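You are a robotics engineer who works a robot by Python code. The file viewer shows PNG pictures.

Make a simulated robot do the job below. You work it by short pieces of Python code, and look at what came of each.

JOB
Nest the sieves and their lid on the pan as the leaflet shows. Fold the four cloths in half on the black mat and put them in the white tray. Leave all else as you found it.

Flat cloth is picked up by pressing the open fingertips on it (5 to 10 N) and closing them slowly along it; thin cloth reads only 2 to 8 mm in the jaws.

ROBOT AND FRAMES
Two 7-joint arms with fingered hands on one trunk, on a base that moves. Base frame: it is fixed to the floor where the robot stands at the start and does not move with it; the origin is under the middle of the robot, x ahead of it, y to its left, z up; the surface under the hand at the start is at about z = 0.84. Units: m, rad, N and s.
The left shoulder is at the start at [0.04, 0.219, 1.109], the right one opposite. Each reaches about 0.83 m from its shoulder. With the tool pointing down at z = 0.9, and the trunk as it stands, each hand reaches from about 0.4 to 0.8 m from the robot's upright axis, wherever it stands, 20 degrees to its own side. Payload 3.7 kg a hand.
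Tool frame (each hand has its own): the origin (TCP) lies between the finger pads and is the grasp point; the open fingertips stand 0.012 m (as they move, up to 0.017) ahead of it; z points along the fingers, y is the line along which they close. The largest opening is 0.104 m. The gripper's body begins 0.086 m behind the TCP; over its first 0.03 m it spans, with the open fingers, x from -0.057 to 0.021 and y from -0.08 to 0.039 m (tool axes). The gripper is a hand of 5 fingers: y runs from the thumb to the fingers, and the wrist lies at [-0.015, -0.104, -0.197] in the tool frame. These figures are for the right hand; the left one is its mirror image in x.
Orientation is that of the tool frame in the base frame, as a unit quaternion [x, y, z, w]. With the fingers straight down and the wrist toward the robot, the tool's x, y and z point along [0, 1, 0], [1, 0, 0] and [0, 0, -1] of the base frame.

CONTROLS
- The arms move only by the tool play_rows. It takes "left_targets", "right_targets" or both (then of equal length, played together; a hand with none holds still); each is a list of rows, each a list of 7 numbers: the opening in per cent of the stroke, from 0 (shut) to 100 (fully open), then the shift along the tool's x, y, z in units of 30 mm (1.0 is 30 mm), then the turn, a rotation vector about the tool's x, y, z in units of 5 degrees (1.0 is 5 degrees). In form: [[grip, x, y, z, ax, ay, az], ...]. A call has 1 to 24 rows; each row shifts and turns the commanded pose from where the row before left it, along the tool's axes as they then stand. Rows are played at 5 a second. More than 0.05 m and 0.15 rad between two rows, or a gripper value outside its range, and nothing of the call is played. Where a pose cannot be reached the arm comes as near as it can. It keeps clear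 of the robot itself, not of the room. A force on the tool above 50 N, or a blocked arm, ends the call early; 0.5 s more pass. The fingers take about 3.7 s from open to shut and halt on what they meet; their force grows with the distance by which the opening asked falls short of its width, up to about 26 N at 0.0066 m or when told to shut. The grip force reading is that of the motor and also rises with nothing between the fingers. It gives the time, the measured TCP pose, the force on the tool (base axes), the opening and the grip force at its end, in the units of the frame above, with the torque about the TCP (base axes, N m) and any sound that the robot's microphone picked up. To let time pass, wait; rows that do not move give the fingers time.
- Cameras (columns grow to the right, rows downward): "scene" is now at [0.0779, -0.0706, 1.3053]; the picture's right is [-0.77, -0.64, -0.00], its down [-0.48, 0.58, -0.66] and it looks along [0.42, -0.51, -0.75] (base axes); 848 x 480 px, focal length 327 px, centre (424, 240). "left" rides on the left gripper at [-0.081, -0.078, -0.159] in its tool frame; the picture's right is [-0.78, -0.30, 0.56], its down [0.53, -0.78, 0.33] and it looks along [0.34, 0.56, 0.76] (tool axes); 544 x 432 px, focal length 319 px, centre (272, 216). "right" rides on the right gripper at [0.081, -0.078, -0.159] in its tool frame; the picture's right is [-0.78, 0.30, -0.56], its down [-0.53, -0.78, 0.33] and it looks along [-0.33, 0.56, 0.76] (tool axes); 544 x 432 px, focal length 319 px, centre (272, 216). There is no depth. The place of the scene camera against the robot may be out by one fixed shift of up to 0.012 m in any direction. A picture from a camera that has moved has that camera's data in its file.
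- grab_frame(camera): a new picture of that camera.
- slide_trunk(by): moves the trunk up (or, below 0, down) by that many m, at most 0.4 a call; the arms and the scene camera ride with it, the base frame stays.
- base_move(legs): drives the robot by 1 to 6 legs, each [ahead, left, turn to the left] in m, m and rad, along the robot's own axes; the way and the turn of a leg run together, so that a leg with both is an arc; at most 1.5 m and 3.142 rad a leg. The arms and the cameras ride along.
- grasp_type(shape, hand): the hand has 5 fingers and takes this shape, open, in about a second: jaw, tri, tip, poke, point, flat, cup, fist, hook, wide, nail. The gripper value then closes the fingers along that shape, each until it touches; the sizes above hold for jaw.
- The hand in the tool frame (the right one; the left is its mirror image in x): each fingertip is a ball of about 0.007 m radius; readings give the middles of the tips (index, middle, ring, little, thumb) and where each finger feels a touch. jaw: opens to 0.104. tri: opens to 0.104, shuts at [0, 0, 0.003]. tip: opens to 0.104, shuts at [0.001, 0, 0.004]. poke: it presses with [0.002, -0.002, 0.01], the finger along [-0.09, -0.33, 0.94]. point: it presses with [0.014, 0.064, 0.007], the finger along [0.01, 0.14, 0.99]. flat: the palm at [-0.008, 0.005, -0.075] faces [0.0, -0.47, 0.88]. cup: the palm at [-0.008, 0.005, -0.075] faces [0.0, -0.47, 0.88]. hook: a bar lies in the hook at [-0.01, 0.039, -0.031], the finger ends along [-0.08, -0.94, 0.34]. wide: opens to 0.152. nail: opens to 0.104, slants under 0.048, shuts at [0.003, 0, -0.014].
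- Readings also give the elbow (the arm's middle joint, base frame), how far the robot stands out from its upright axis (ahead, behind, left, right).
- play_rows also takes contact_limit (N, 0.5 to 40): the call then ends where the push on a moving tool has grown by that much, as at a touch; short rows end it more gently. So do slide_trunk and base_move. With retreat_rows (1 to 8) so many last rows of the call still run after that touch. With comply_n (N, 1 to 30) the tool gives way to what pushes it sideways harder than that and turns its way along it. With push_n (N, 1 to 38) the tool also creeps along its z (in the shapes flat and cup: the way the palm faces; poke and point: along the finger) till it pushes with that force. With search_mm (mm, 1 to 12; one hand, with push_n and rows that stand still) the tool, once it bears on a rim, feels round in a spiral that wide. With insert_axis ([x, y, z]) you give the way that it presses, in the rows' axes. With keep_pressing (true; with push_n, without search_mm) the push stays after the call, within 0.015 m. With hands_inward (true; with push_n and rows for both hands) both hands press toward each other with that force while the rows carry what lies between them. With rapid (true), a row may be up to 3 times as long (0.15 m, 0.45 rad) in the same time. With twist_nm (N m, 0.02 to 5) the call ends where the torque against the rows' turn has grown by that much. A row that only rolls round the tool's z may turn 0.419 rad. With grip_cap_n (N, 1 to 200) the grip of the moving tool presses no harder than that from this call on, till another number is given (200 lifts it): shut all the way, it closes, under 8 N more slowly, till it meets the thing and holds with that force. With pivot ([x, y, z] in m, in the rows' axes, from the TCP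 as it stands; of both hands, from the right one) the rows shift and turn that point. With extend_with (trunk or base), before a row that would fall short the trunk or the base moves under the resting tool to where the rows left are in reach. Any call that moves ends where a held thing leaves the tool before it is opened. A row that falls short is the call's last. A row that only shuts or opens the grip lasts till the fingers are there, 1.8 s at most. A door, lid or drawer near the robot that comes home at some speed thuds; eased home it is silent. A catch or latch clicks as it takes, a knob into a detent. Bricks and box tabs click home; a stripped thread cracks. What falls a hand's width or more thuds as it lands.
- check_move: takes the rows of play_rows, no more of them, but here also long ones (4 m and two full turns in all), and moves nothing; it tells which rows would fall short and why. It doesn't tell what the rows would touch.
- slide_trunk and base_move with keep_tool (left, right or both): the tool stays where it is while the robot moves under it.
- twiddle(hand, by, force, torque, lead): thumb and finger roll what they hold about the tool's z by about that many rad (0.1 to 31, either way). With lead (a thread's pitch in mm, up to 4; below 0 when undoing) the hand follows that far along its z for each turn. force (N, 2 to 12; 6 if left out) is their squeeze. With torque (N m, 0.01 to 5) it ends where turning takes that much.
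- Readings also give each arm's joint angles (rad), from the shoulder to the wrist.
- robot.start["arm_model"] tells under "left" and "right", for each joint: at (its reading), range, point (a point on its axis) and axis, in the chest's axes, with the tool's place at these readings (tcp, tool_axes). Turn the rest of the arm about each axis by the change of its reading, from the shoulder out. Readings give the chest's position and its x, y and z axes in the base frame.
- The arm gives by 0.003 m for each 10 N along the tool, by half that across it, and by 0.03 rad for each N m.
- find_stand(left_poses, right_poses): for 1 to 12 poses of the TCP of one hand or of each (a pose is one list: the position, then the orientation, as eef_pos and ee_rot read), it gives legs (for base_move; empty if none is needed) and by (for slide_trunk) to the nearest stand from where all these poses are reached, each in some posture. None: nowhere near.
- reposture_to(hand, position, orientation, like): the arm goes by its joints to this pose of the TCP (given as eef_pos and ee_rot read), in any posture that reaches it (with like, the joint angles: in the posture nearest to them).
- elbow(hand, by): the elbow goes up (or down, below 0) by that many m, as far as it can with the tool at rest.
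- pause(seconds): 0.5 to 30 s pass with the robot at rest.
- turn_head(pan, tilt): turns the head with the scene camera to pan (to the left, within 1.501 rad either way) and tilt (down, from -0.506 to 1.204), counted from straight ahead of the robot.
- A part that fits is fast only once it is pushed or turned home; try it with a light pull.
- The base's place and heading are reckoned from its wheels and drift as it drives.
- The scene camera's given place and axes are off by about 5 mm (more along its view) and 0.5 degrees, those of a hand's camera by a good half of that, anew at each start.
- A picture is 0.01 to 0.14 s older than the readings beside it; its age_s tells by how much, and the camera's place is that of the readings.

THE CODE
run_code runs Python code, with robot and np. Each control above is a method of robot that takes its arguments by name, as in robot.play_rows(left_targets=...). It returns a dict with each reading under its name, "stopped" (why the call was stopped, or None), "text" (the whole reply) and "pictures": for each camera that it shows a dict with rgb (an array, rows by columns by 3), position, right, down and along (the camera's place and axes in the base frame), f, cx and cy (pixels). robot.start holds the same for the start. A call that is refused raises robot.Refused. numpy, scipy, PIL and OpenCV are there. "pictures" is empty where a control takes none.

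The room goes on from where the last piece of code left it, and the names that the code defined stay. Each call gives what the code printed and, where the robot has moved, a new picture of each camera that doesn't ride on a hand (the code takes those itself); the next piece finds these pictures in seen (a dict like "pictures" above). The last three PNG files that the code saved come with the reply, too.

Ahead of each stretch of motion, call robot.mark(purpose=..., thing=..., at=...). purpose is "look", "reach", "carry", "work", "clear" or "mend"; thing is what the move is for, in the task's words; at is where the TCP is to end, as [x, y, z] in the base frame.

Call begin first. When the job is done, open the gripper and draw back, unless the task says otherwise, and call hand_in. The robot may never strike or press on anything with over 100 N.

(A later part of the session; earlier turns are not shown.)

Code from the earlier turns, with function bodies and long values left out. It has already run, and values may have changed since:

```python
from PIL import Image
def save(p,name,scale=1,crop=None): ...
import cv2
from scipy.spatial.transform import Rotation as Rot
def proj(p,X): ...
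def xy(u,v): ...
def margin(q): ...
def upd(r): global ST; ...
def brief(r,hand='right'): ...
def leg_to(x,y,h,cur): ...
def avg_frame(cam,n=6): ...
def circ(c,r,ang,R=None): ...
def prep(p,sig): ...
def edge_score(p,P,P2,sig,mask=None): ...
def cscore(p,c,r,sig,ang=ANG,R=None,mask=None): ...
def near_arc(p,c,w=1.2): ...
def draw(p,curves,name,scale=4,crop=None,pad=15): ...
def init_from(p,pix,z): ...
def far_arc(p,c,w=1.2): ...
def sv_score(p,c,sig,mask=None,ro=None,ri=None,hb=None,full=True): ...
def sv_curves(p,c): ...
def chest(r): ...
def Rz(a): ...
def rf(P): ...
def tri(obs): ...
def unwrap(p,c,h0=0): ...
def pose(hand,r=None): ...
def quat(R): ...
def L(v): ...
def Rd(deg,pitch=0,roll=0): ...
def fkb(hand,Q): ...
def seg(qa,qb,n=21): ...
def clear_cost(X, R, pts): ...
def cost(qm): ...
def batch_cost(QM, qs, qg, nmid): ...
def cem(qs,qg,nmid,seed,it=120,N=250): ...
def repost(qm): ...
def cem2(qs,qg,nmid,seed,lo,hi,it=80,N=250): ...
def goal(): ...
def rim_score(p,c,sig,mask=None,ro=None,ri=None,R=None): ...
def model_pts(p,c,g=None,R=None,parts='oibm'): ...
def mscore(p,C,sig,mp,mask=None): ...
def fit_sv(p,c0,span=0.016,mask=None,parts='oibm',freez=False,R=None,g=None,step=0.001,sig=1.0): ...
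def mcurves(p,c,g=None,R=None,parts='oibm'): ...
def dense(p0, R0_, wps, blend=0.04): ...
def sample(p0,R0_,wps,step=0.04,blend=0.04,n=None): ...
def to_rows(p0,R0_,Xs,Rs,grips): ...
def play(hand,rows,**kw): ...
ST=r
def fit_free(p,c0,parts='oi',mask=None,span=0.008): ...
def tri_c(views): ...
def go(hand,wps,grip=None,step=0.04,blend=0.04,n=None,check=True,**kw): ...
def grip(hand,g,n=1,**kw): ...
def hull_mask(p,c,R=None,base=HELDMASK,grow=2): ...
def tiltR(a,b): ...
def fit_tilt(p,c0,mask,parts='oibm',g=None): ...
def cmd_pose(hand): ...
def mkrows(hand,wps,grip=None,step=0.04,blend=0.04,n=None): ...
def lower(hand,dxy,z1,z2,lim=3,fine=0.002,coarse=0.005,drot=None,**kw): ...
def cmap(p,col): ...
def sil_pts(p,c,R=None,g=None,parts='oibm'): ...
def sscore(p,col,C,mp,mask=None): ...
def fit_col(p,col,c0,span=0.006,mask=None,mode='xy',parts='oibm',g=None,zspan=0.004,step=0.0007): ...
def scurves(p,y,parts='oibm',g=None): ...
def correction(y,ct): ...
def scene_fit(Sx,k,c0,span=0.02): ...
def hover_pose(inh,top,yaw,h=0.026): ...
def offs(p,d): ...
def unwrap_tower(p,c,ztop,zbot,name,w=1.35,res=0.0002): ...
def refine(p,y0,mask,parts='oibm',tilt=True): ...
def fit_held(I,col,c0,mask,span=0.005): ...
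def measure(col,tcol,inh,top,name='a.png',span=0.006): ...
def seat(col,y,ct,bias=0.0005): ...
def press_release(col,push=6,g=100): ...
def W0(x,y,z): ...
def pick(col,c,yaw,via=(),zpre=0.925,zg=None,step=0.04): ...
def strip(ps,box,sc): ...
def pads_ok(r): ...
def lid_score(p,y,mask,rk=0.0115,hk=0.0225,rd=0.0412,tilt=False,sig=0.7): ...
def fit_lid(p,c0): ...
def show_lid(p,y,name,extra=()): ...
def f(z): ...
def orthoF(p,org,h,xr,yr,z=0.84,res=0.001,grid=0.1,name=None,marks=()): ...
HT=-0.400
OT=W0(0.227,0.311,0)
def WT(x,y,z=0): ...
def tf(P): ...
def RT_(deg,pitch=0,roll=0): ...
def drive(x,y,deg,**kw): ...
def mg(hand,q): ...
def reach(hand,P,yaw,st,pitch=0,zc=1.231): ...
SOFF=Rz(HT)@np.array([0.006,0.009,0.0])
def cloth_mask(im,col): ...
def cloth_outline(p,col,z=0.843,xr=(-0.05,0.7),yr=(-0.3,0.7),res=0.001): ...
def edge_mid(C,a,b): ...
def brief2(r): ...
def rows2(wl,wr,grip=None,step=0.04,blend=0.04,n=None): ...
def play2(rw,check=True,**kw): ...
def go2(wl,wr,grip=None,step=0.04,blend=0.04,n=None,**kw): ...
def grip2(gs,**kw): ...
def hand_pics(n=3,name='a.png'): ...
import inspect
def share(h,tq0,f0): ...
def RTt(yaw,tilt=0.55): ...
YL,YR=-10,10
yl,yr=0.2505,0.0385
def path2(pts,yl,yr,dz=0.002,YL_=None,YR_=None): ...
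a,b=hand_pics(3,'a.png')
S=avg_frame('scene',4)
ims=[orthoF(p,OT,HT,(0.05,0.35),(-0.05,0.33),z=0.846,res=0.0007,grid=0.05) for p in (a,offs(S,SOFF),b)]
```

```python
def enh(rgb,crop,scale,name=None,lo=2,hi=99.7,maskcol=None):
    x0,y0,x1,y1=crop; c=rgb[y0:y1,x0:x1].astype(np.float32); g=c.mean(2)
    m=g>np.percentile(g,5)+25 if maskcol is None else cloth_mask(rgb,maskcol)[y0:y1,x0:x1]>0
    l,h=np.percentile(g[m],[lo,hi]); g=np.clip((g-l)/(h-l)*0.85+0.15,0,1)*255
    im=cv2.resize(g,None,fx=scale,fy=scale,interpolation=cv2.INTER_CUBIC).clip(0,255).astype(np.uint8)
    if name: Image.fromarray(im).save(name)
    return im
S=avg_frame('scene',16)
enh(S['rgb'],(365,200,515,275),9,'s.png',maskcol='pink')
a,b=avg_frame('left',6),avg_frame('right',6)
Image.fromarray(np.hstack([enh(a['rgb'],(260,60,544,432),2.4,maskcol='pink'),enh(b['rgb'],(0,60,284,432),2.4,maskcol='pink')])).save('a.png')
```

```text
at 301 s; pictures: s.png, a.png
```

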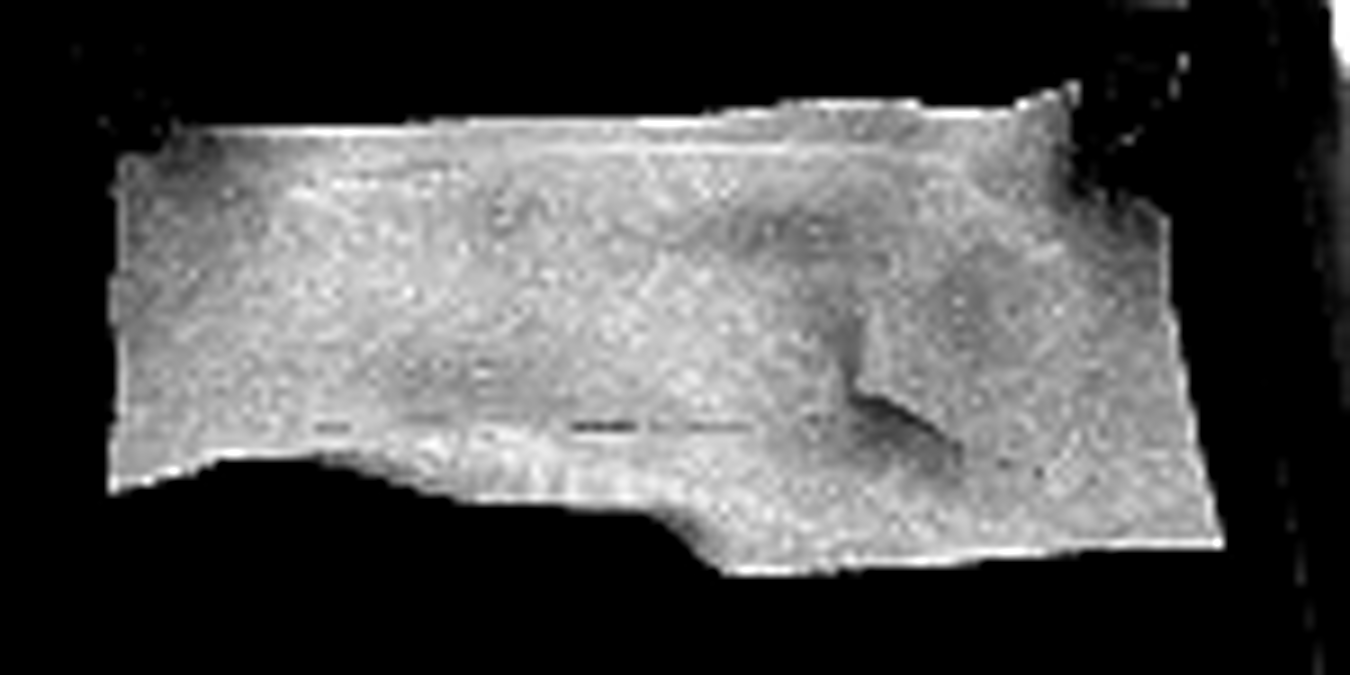

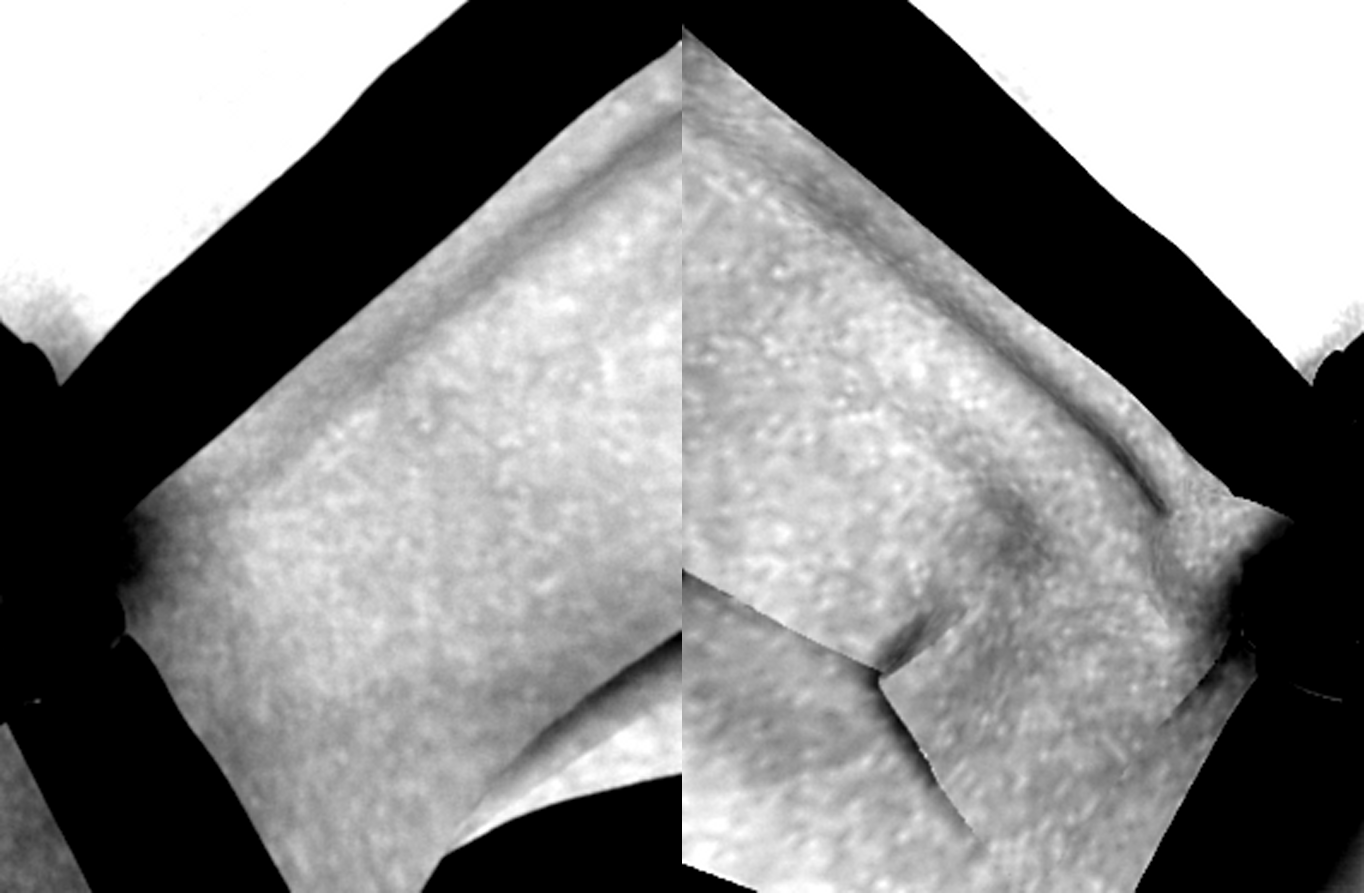

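```python
robot.mark(purpose='mend',thing='pink cloth',at=L(WT(0.263,0.039,0.858)))
PL=np.array([0.259,0.248]); PR=np.array([0.263,0.039])
r=go2([(WT(*PL,0.862),RTt(YL,2))],[(WT(*PR,0.864),RTt(YR,2))],grip=35,n=3)
Z0={h:(np.array(ST[h+'_wrist_torque']),np.array(ST[h+'_contact_force'])) for h in ('left','right')}
r=grip2([35,35,35,35],push_n=8)
print([share(h,*Z0[h]) for h in Z0])
a,b=hand_pics(2,'a.png')
```

```text
t 302.3 stop None
   left T-pos [0.2585 0.2483 0.8615] F [0.1, -0.1, 0.6] open 0.036 ff 0.0 touch None
   right T-pos [0.2625 0.0395 0.8638] F [-0.6, 0.6, 0.5] open 0.0377 ff 0.1 touch None
t 303.3 stop None
   left T-pos [0.2596 0.248  0.8557] F [1.0, 0.1, 5.7] open 0.0365 ff 0.0 touch [[-0.0127, 0.0258, 0.0118], [0.0117, 0.0236, 0.0125], None, None, None]
   right T-pos [0.2638 0.0396 0.8572] F [-0.6, -0.4, 8.0] open 0.0377 ff 0.1 touch [[0.0123, 0.0259, 0.011], [-0.013, 0.0226, 0.0115], None, None, None]
[(np.float64(5.1), array([-0.0024,  0.0228])), (np.float64(7.5), array([0.0122, 0.0112]))]
at 303 s; pictures: scene, a.png
```

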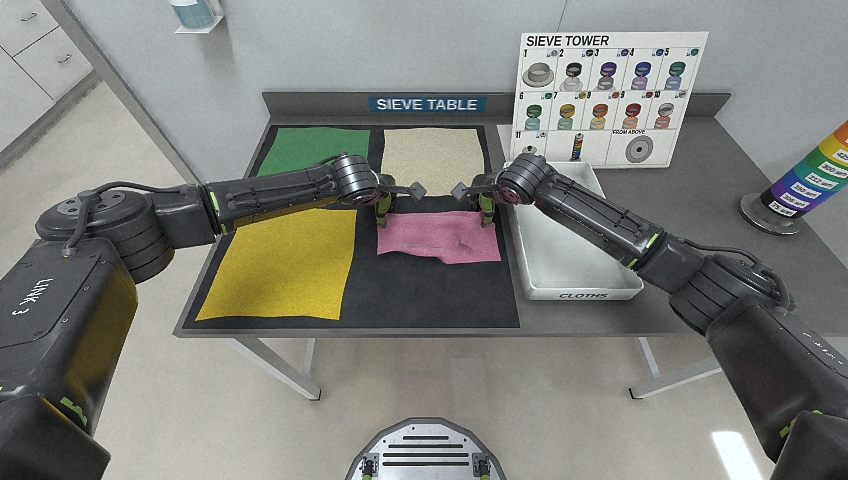

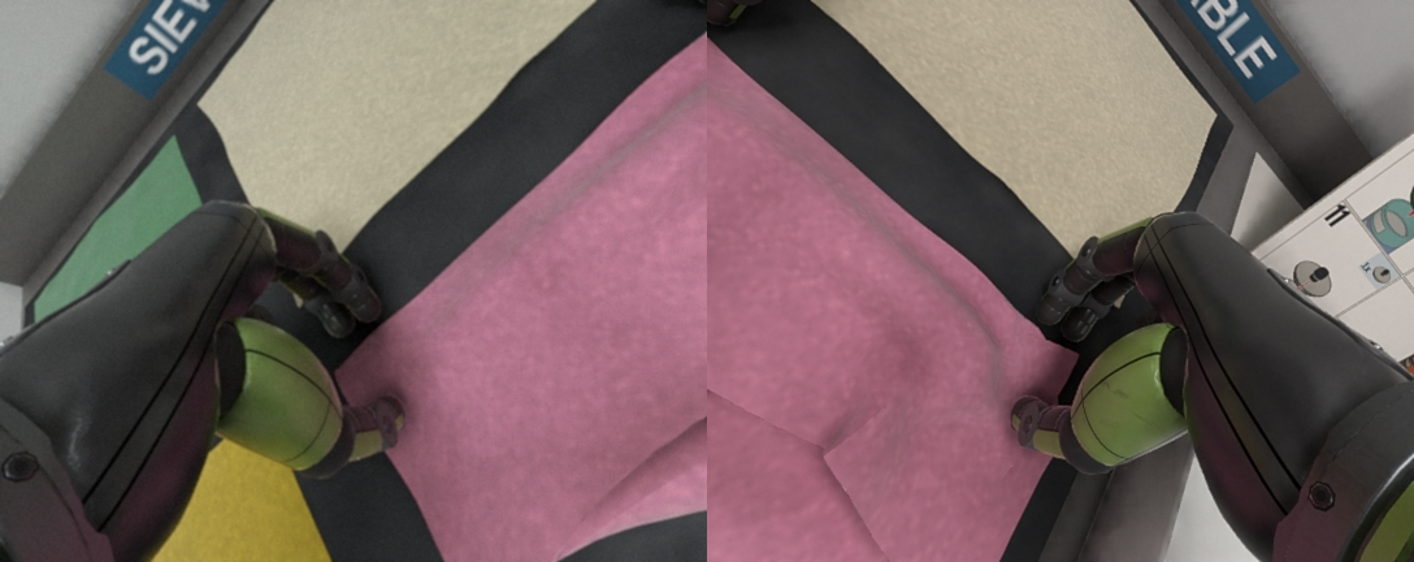

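```python
r=play2(dict(left=[[35,0,0,0,-0.2,0,0],[35,0,0,0,0,0,0]],right=[[35,0,0,0,-0.14,0,0],[35,0,0,0,0,0,0]]),check=False,push_n=8)
print([share(h,*Z0[h]) for h in Z0])
r=grip2([0,0],push_n=8)
print(r['left_fingertips'],r['right_fingertips'])
a,b=hand_pics(2,'a.png'); S=avg_frame('scene',4); save(S,'s.png',6,(360,190,520,280))
```

```text
t 304.2 stop None
   left T-pos [0.2594 0.2477 0.8549] F [-0.3, 0.0, 7.7] open 0.0374 ff 0.0 touch [[-0.0132, 0.0255, 0.0126], [0.0099, 0.0233, 0.0122], None, None, None]
   right T-pos [0.2641 0.0393 0.8575] F [-0.5, -1.1, 8.1] open 0.0362 ff 0.0 touch [[0.0118, 0.0251, 0.0118], None, None, None, None]
[(np.float64(7.1), array([-0.0005, -0.0055])), (np.float64(7.6), array([0.0126, 0.0092]))]
t 306.9 stop None
   left T-pos [0.2592 0.2468 0.8549] F [-0.3, -0.8, 6.8] open 0.0 ff 25.8 touch [[-0.0068, 0.0056, 0.0116], None, None, None, None]
   right T-pos [0.2637 0.0406 0.8573] F [-0.2, 0.8, 8.3] open 0.0 ff 26.2 touch None
[[-0.0096, 0.003, 0.0041], [0.0095, -0.0009, 0.0027], [0.0251, -0.0068, -0.0617], [0.0357, -0.0064, -0.0672], [-0.0015, -0.011, 0.0024]] [[0.0093, 0.0025, 0.0048], [-0.0093, 0.0035, 0.0024], [-0.0259, -0.0072, -0.0634], [-0.0357, -0.0066, -0.0689], [-0.0015, -0.0115, 0.0032]]
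at 307 s; pictures: scene, a.png, s.png
```

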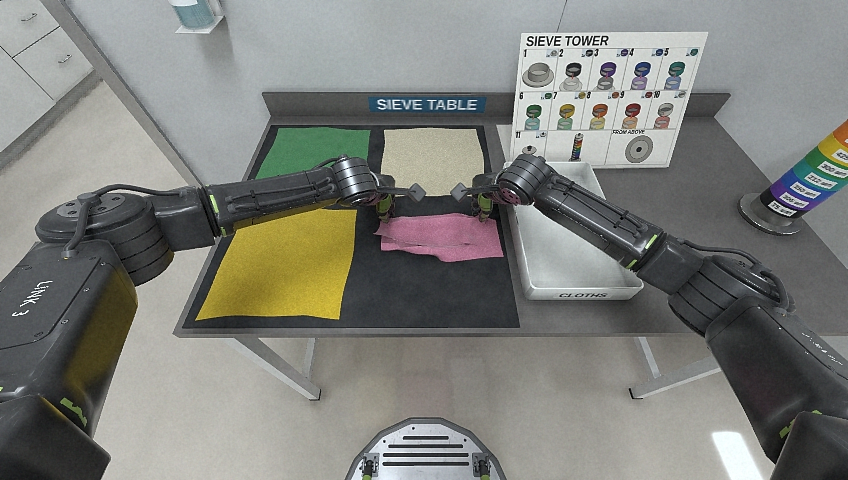

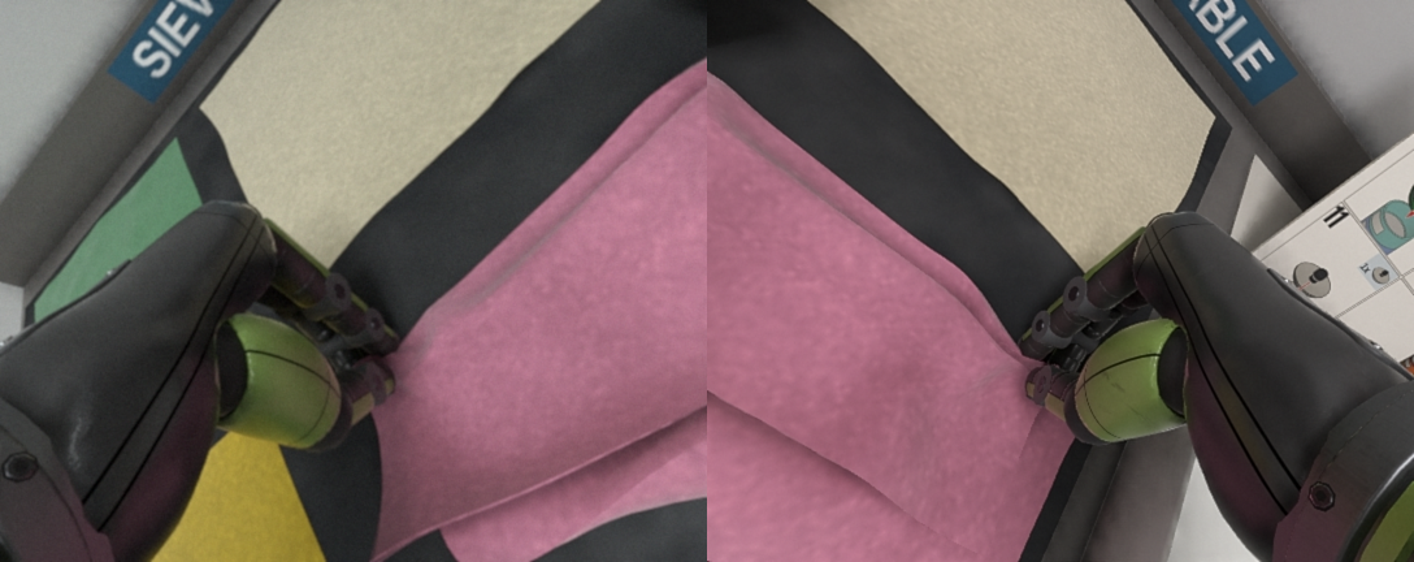

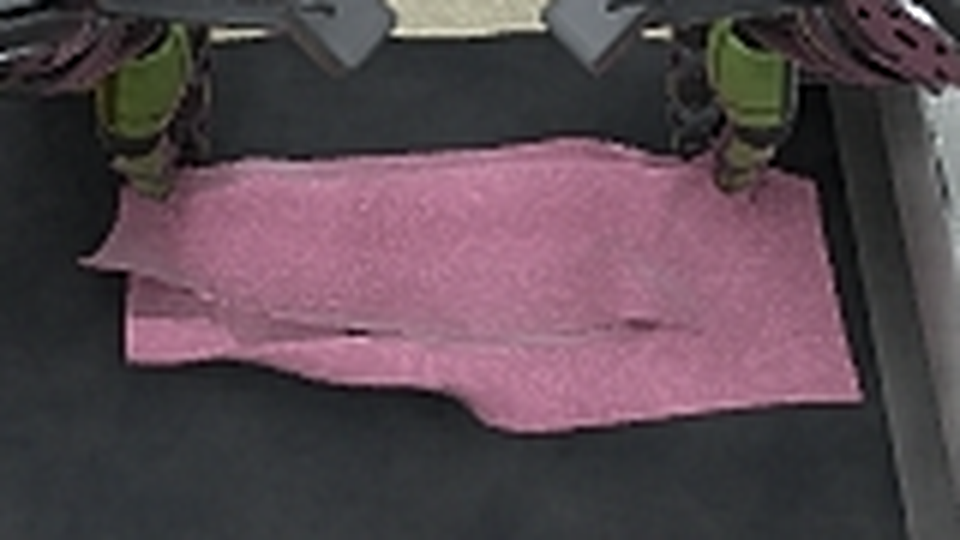

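```python
robot.mark(purpose='mend',thing='pink cloth',at=L(WT(0.08,0.039,1.0)))
yl,yr=0.2505,0.0385
r=go2([(WT(0.255,0.249,0.90),RTt(YL)),(WT(0.19,yl,0.985),RTt(YL)),(WT(0.08,yl,1.0),RTt(YL))],[(WT(0.257,0.039,0.902),RTt(YR)),(WT(0.19,yr,0.987),RTt(YR)),(WT(0.08,yr,1.002),RTt(YR))],grip=0,n=12,blend=0.04)
a,b=hand_pics(2,'a.png'); S=avg_frame('scene',3); save(S,'s.png',4,(330,170,560,340))
```

```text
t 310.3 stop None
   left T-pos [0.0803 0.2511 0.9991] F [-0.1, -0.3, 0.6] open 0.0 ff 25.5 touch None
   right T-pos [0.0796 0.0377 1.0026] F [0.1, 1.2, -0.1] open 0.0 ff 26.0 touch None
at 314 s; pictures: scene, a.png, s.png
```

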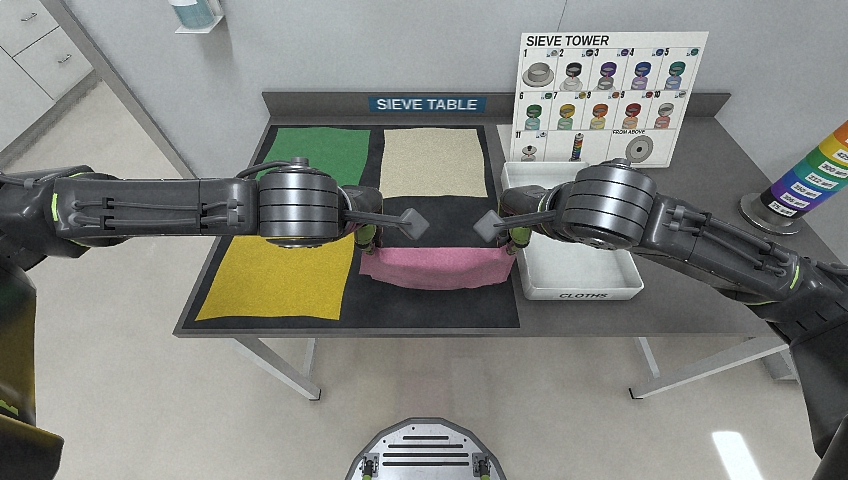

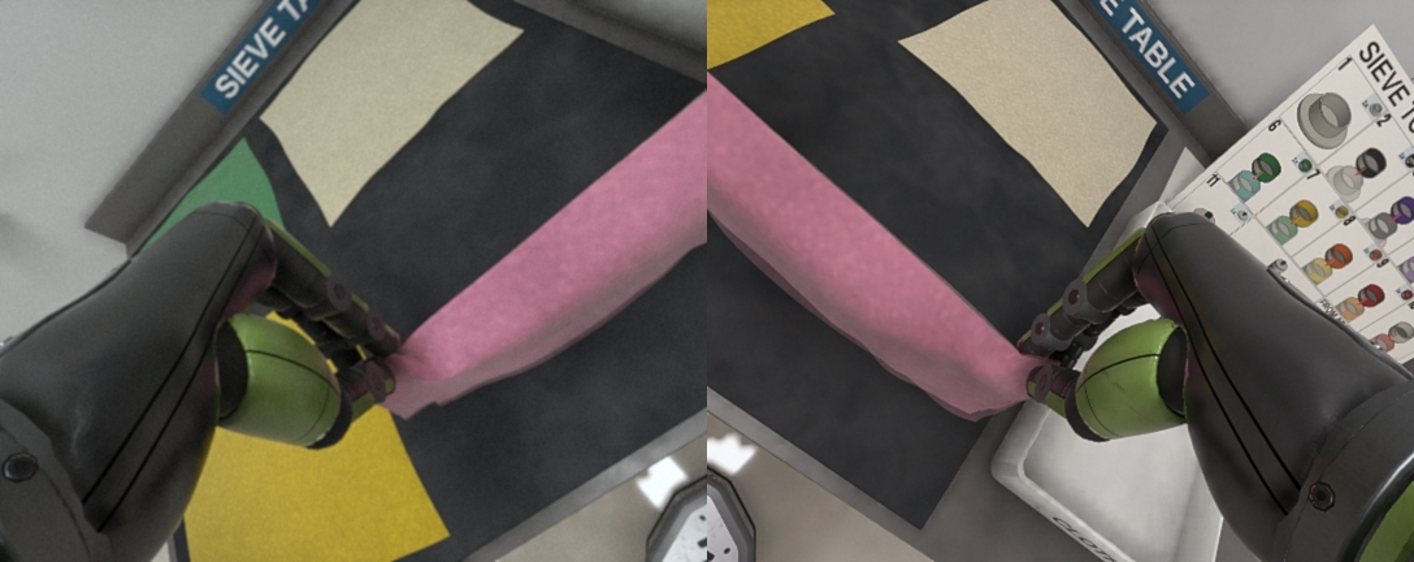

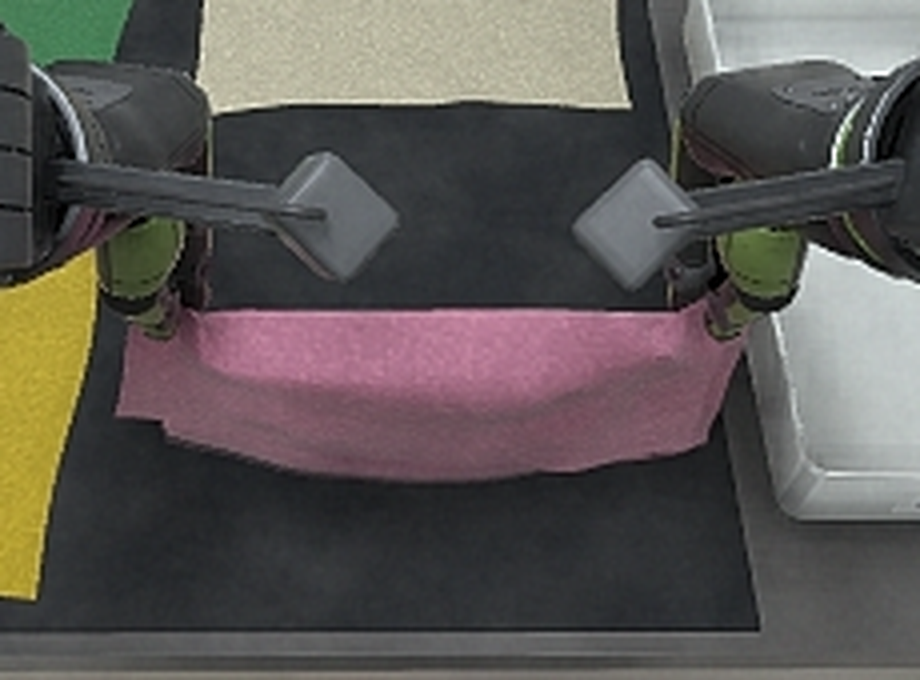

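```python
robot.mark(purpose='work',thing='pink cloth',at=L(WT(0.262,yr,0.862)))
r=go2(*path2([(0.175,0.952),(0.228,0.905),(0.262,0.861)],yl,yr),grip=0,n=13,blend=0.04)
a,b=hand_pics(2,'a.png'); S=avg_frame('scene',8); save(S,'s.png',6,(360,190,520,280))
ims=[orthoF(p,OT,HT,(0.05,0.35),(-0.05,0.33),z=0.846,res=0.0007,grid=0.05) for p in (a,offs(S,SOFF),b)]
Image.fromarray(np.hstack(ims)).save('o.png')
```

```text
t 317.3 stop None
   left T-pos [0.2615 0.2504 0.861 ] F [0.0, 0.2, 1.4] open 0.0 ff 25.9 touch None
   right T-pos [0.262  0.0386 0.8632] F [-0.7, 0.8, 1.3] open 0.0 ff 25.9 touch None
at 318 s; pictures: scene, a.png, s.png, o.png
```

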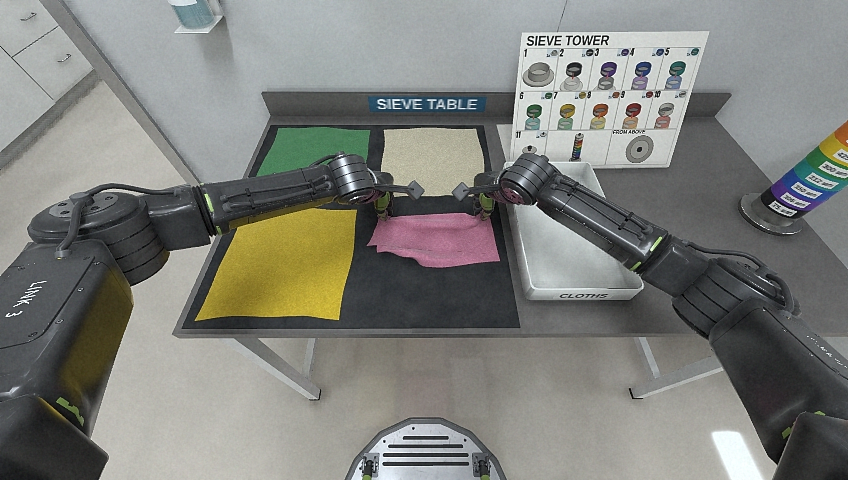

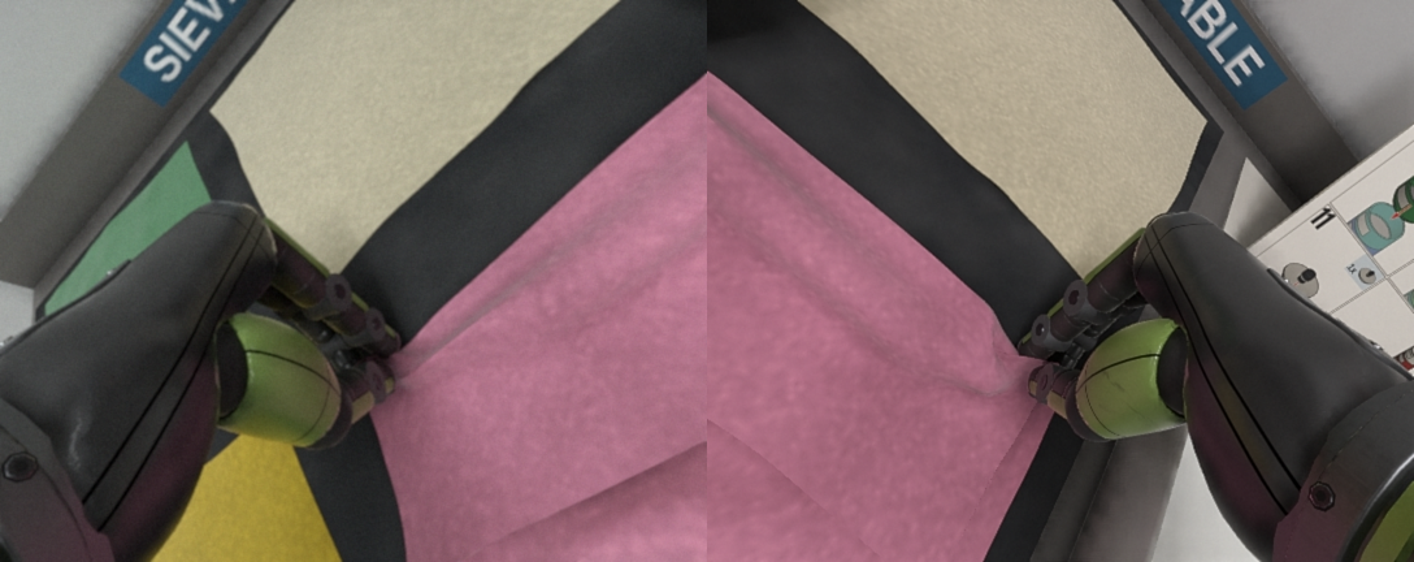

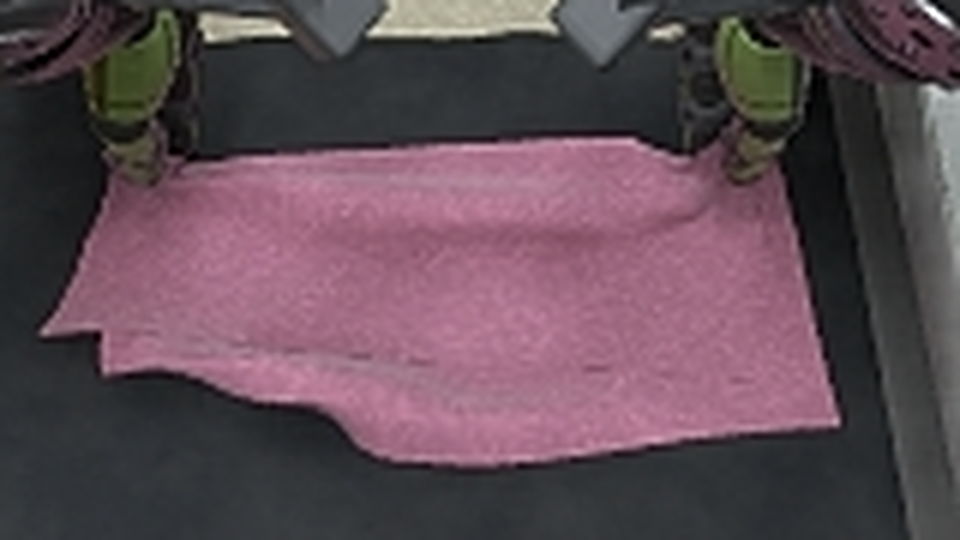

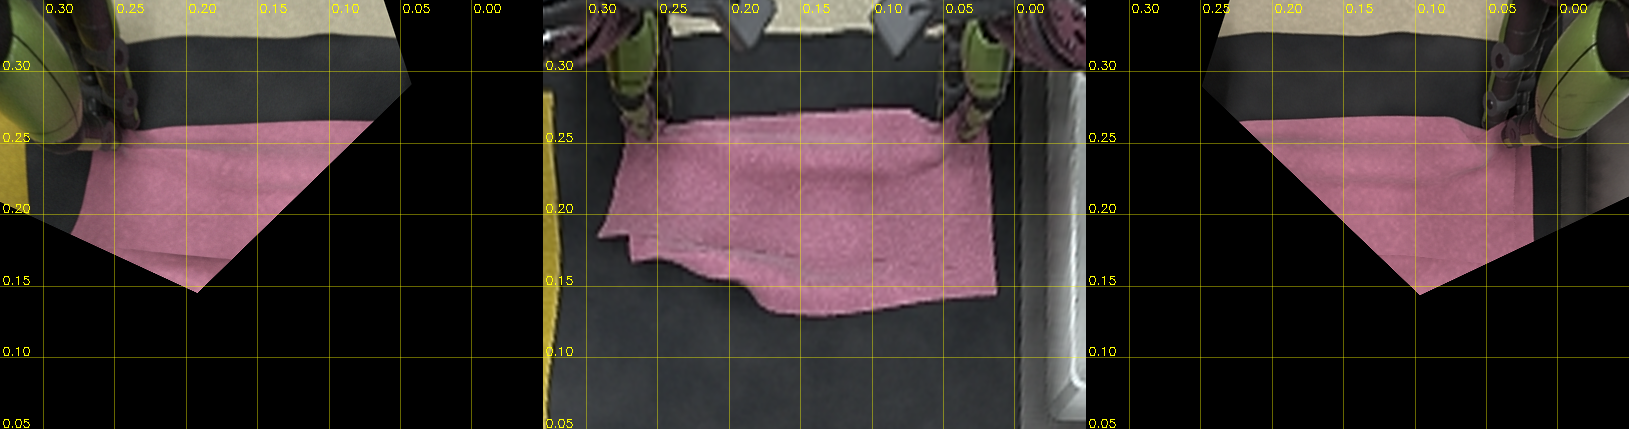

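```python
def moved(p,hand,Pnew):
    q=dict(p); q['position']=np.array(p['position'])+(WT(*Pnew)-np.array(ST[hand+'_eef_pos'])); return q
al=moved(a,'left',(0.0803,0.2511,0.9991)); br=moved(b,'right',(0.0796,0.0377,1.0026)); Sx=offs(S,SOFF)
for nm,(u,v),p,(u2,v2) in [('topL',(359.5,273.75),al,(311.5,321.5)),('botL',(371.25,278.75),al,(338.5,311.5)),('botR',(506.75,280.5),br,((975-707)/1.3,421/1.3))]:
    X=tri([(Sx,u,v),(p,u2,v2)]); print(nm,tf(X).round(3),np.round(proj(Sx,X),1),(u,v),np.round(proj(p,X),1),(u2,v2))
S=avg_frame('scene',16)
enh(S['rgb'],(360,200,515,275),9,'s.png',maskcol='pink')
a,b=avg_frame('left',6),avg_frame('right',6)
Image.fromarray(np.hstack([enh(a['rgb'],(260,60,544,432),2.4,maskcol='pink'),enh(b['rgb'],(0,60,284,432),2.4,maskcol='pink')])).save('a.png')
```

```text
topL [0.079 0.284 0.908] [360.7 274.9] (359.5, 273.75) [308.  321.3] (311.5, 321.5)
botL [0.075 0.263 0.896] [372.8 279.7] (371.25, 278.75) [334.6 312. ] (338.5, 311.5)
botR [0.057 0.029 0.922] [506.2 280.7] (506.75, 280.5) [207.2 324.4] (206.15384615384616, 323.8461538461538)
at 318 s; pictures: s.png, a.png
```

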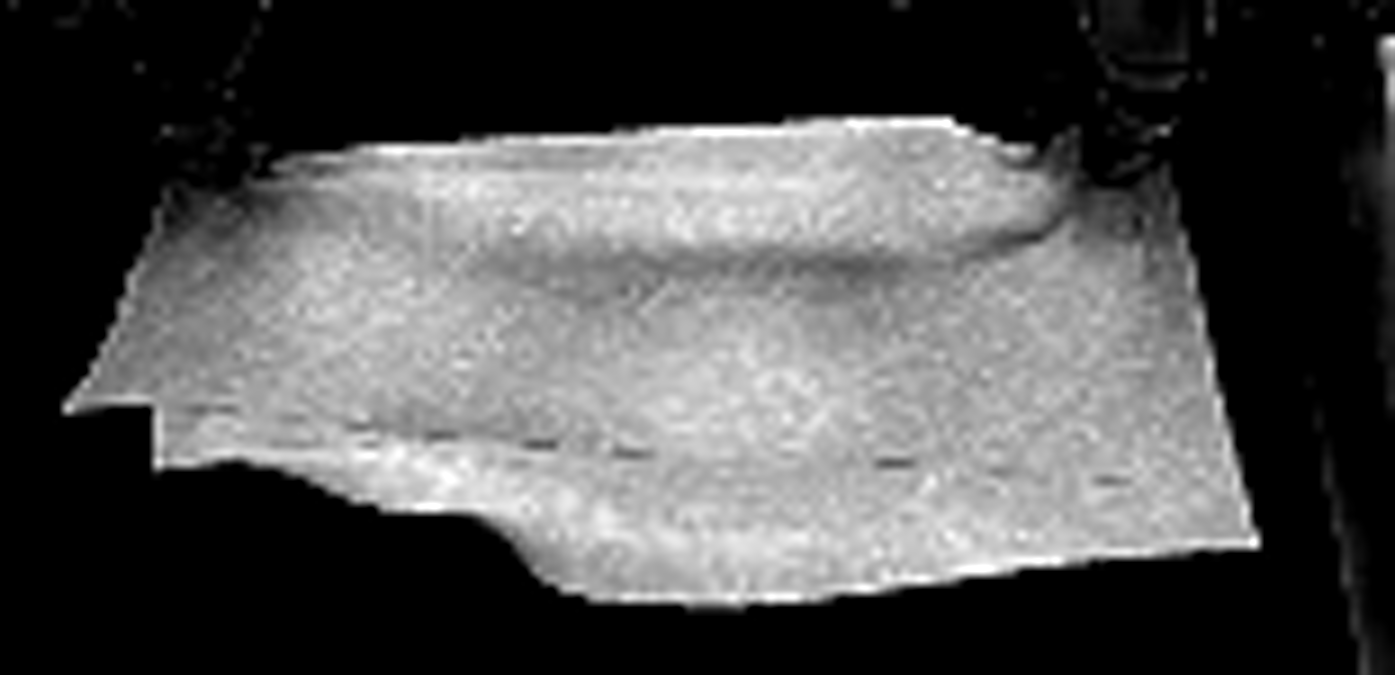

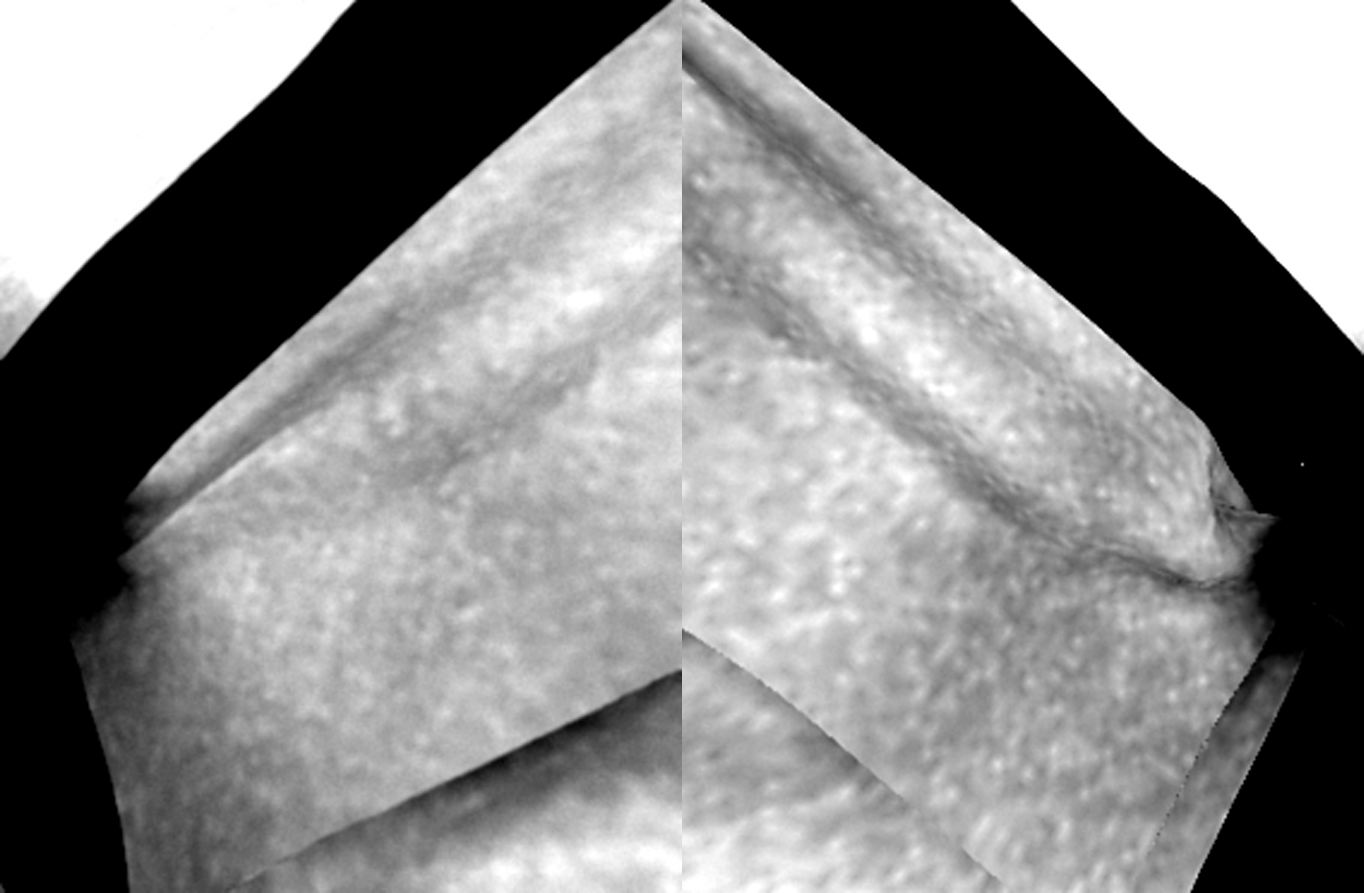

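```python
o=orthoF(offs(S,SOFF),OT,HT,(0.0,0.45),(-0.28,0.05),z=0.892,res=0.0006,grid=0.05)
o2=orthoF(offs(S,SOFF),OT,HT,(0.0,0.45),(-0.28,0.05),z=0.845,res=0.0006,grid=0.05)
Image.fromarray(np.hstack([o,o2])).save('o.png')
```

```text
at 318 s; pictures: o.png
```

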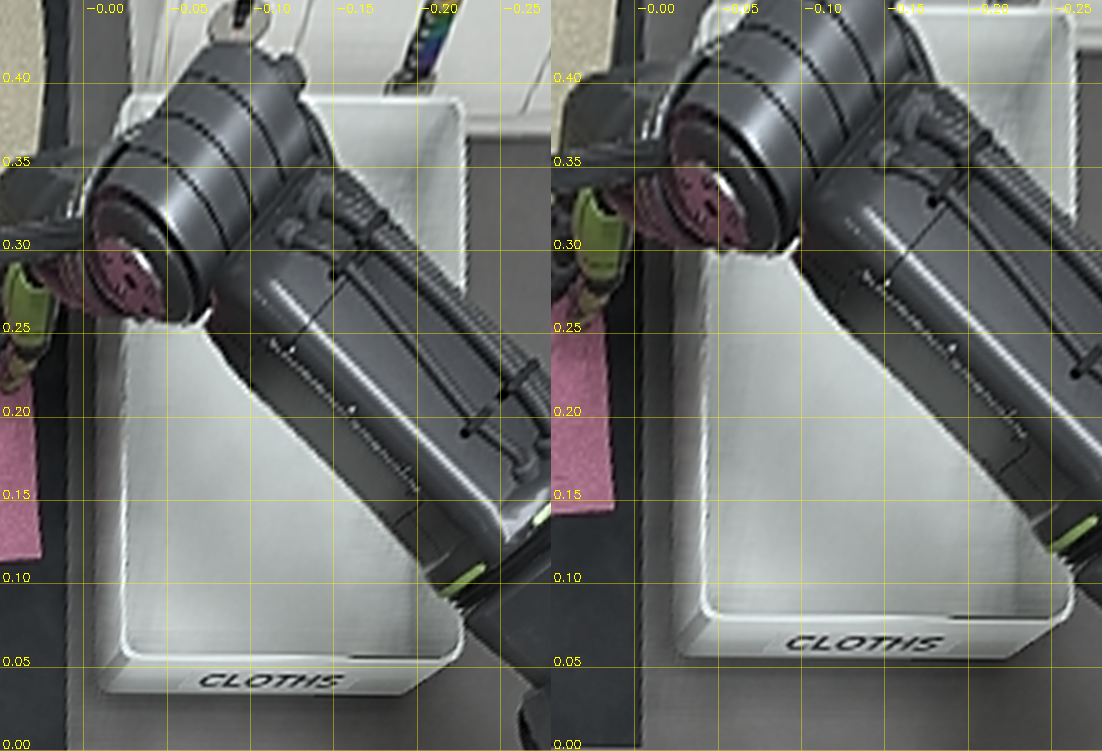

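```python
for st in [(-0.19,0.22,-48),(-0.2,0.2,-48),(-0.2,0.17,-45),(-0.2,0.2,-55),(-0.22,0.17,-40),(-0.19,0.25,-55)]:
    for yl_,yr_ in [(-100,-80),(-92,-80)]:
        out=[]
        for y,z in [(0.03,1.01),(-0.08,0.93),(-0.165,0.862),(-0.165,0.99)]:
            ml,_,ql=reach('left',(0.323,y,z),yl_,st); mr,_,qr=reach('right',(0.111,y,z),yr_,st); out.append((round(float(ml),2),round(float(mr),2)))
        print(st,yl_,out)
```

```text
(-0.19, 0.22, -48) -100 [(0.72, 0.14), (1.04, 0.28), (0.8, 0.3), (0.88, 0.37)]
(-0.19, 0.22, -48) -92 [(0.66, 0.14), (1.02, 0.28), (0.83, 0.3), (0.91, 0.37)]
(-0.2, 0.2, -48) -100 [(0.72, 0.08), (1.04, 0.27), (0.86, 0.29), (0.91, 0.36)]
(-0.2, 0.2, -48) -92 [(0.66, 0.08), (1.0, 0.27), (0.9, 0.29), (0.96, 0.36)]
(-0.2, 0.17, -45) -100 [(0.7, 0.03), (1.03, 0.25), (0.88, 0.24), (0.91, 0.35)]
(-0.2, 0.17, -45) -92 [(0.64, 0.03), (0.96, 0.25), (0.91, 0.24), (0.95, 0.35)]
(-0.2, 0.2, -55) -100 [(0.62, -1.0), (0.94, 0.27), (1.08, 0.32), (0.94, 0.38)]
(-0.2, 0.2, -55) -92 [(0.56, -1.0), (0.87, 0.27), (1.11, 0.32), (0.98, 0.38)]
(-0.22, 0.17, -40) -100 [(0.87, 0.08), (0.97, 0.26), (0.68, 0.24), (0.78, 0.34)]
(-0.22, 0.17, -40) -92 [(0.8, 0.08), (1.04, 0.26), (0.73, 0.24), (0.82, 0.34)]
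(-0.19, 0.25, -55) -100 [(0.69, 0.13), (1.06, 0.31), (0.9, 0.39), (0.93, 0.41)]
(-0.19, 0.25, -55) -92 [(0.63, 0.13), (1.0, 0.31), (0.93, 0.39), (0.97, 0.41)]
at 318 s; pictures: none, as the robot has not moved
```

```python
def baseT():
    b=ST['robot x, y, heading']; p=tf([b[0],b[1],0]); return np.array([p[0],p[1],np.degrees(b[2]-HT)])
def pair(c,yaw,z,w=0.212,toe=10,tilt=0.55,pitch=0):
    n=np.array([-np.sin(np.radians(yaw)),np.cos(np.radians(yaw))]); c=np.asarray(c,float)
    Rp=Rot.from_rotvec(np.radians(-pitch)*(Rz(HT)@np.r_[n,0])).as_matrix()
    return (WT(*(c+n*w/2),z),Rp@RTt(yaw-toe,tilt)),(WT(*(c-n*w/2),z+0.002),Rp@RTt(yaw+toe,tilt))
def gop(lst,**kw): return go2([p[0] for p in lst],[p[1] for p in lst],**kw)
def before(c,yaw,st):
    b=baseT(); rel=(Rz(-np.radians(st[2]))@np.r_[np.asarray(c)-st[:2],0]); return b[:2]+(Rz(np.radians(b[2]))@rel)[:2],yaw-st[2]+b[2]
STT=np.array([-0.2,0.235,-48.])
c,yaw=before((0.217,0.015),-90,STT); print(c,yaw)
robot.mark(purpose='carry',thing='pink cloth',at=L(WT(0.111,-0.165,0.865)))
lst=[pair((0.245,0.1445),0,0.93),pair((0.21,0.17),-5,1.01),pair(c,yaw,1.02)]
r=gop(lst,grip=0,n=15,blend=0.04)
print(tf(r['left_elbow']).round(3),tf(r['right_elbow']).round(3))
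a,b=hand_pics(2,'a.png')
```

```text
[0.11990985 0.32385387] -42.57295779513082
t 321.8 stop None
   left T-pos [0.1918 0.4023 1.02  ] F [0.1, 0.2, 0.8] open 0.0 ff 26.2 touch None
   right T-pos [0.048  0.2459 1.0216] F [-0.5, 0.9, 0.3] open 0.0 ff 25.9 touch None
[-0.109  0.649  1.213] [0.027 0.002 1.235]
at 322 s; pictures: scene, a.png
```

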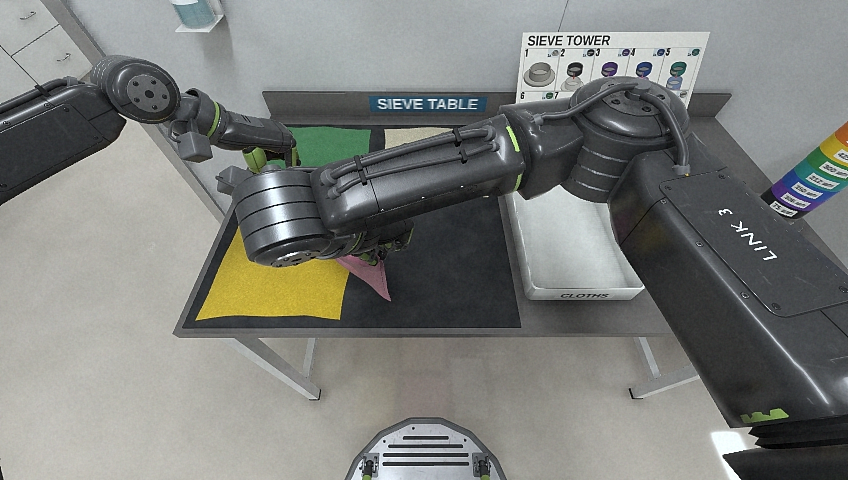

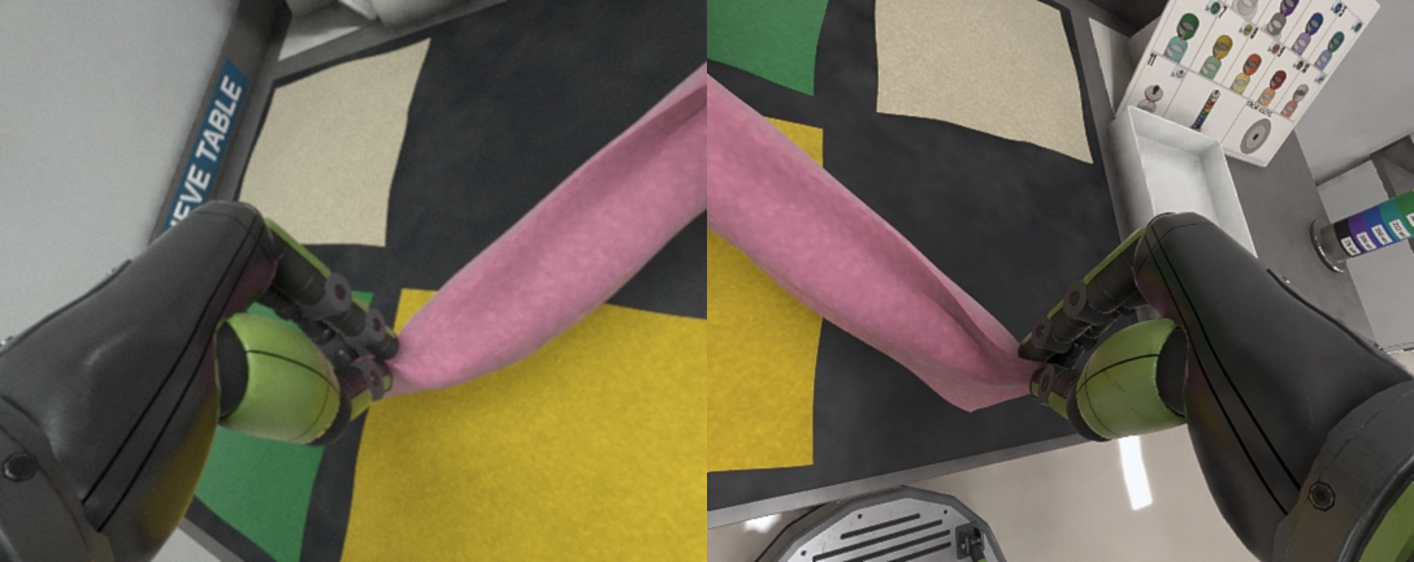

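```python
r=drive(*STT); brief2(r)
a,b=hand_pics(2,'a.png'); S=avg_frame('scene',3)
ims=[orthoF(p,OT,HT,(0.0,0.45),(-0.28,0.08),z=0.892,res=0.0007,grid=0.05) for p in (a,offs(S,SOFF),b)]
Image.fromarray(np.hstack(ims)).save('o.png')
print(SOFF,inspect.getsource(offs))
```

```text
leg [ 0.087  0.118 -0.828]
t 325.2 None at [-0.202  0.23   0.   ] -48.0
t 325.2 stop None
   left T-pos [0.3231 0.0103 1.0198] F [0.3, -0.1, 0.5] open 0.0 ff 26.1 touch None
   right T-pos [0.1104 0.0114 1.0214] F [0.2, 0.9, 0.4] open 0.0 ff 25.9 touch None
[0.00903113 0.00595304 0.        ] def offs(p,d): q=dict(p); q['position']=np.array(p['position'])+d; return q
at 326 s; pictures: scene, a.png, o.png
```

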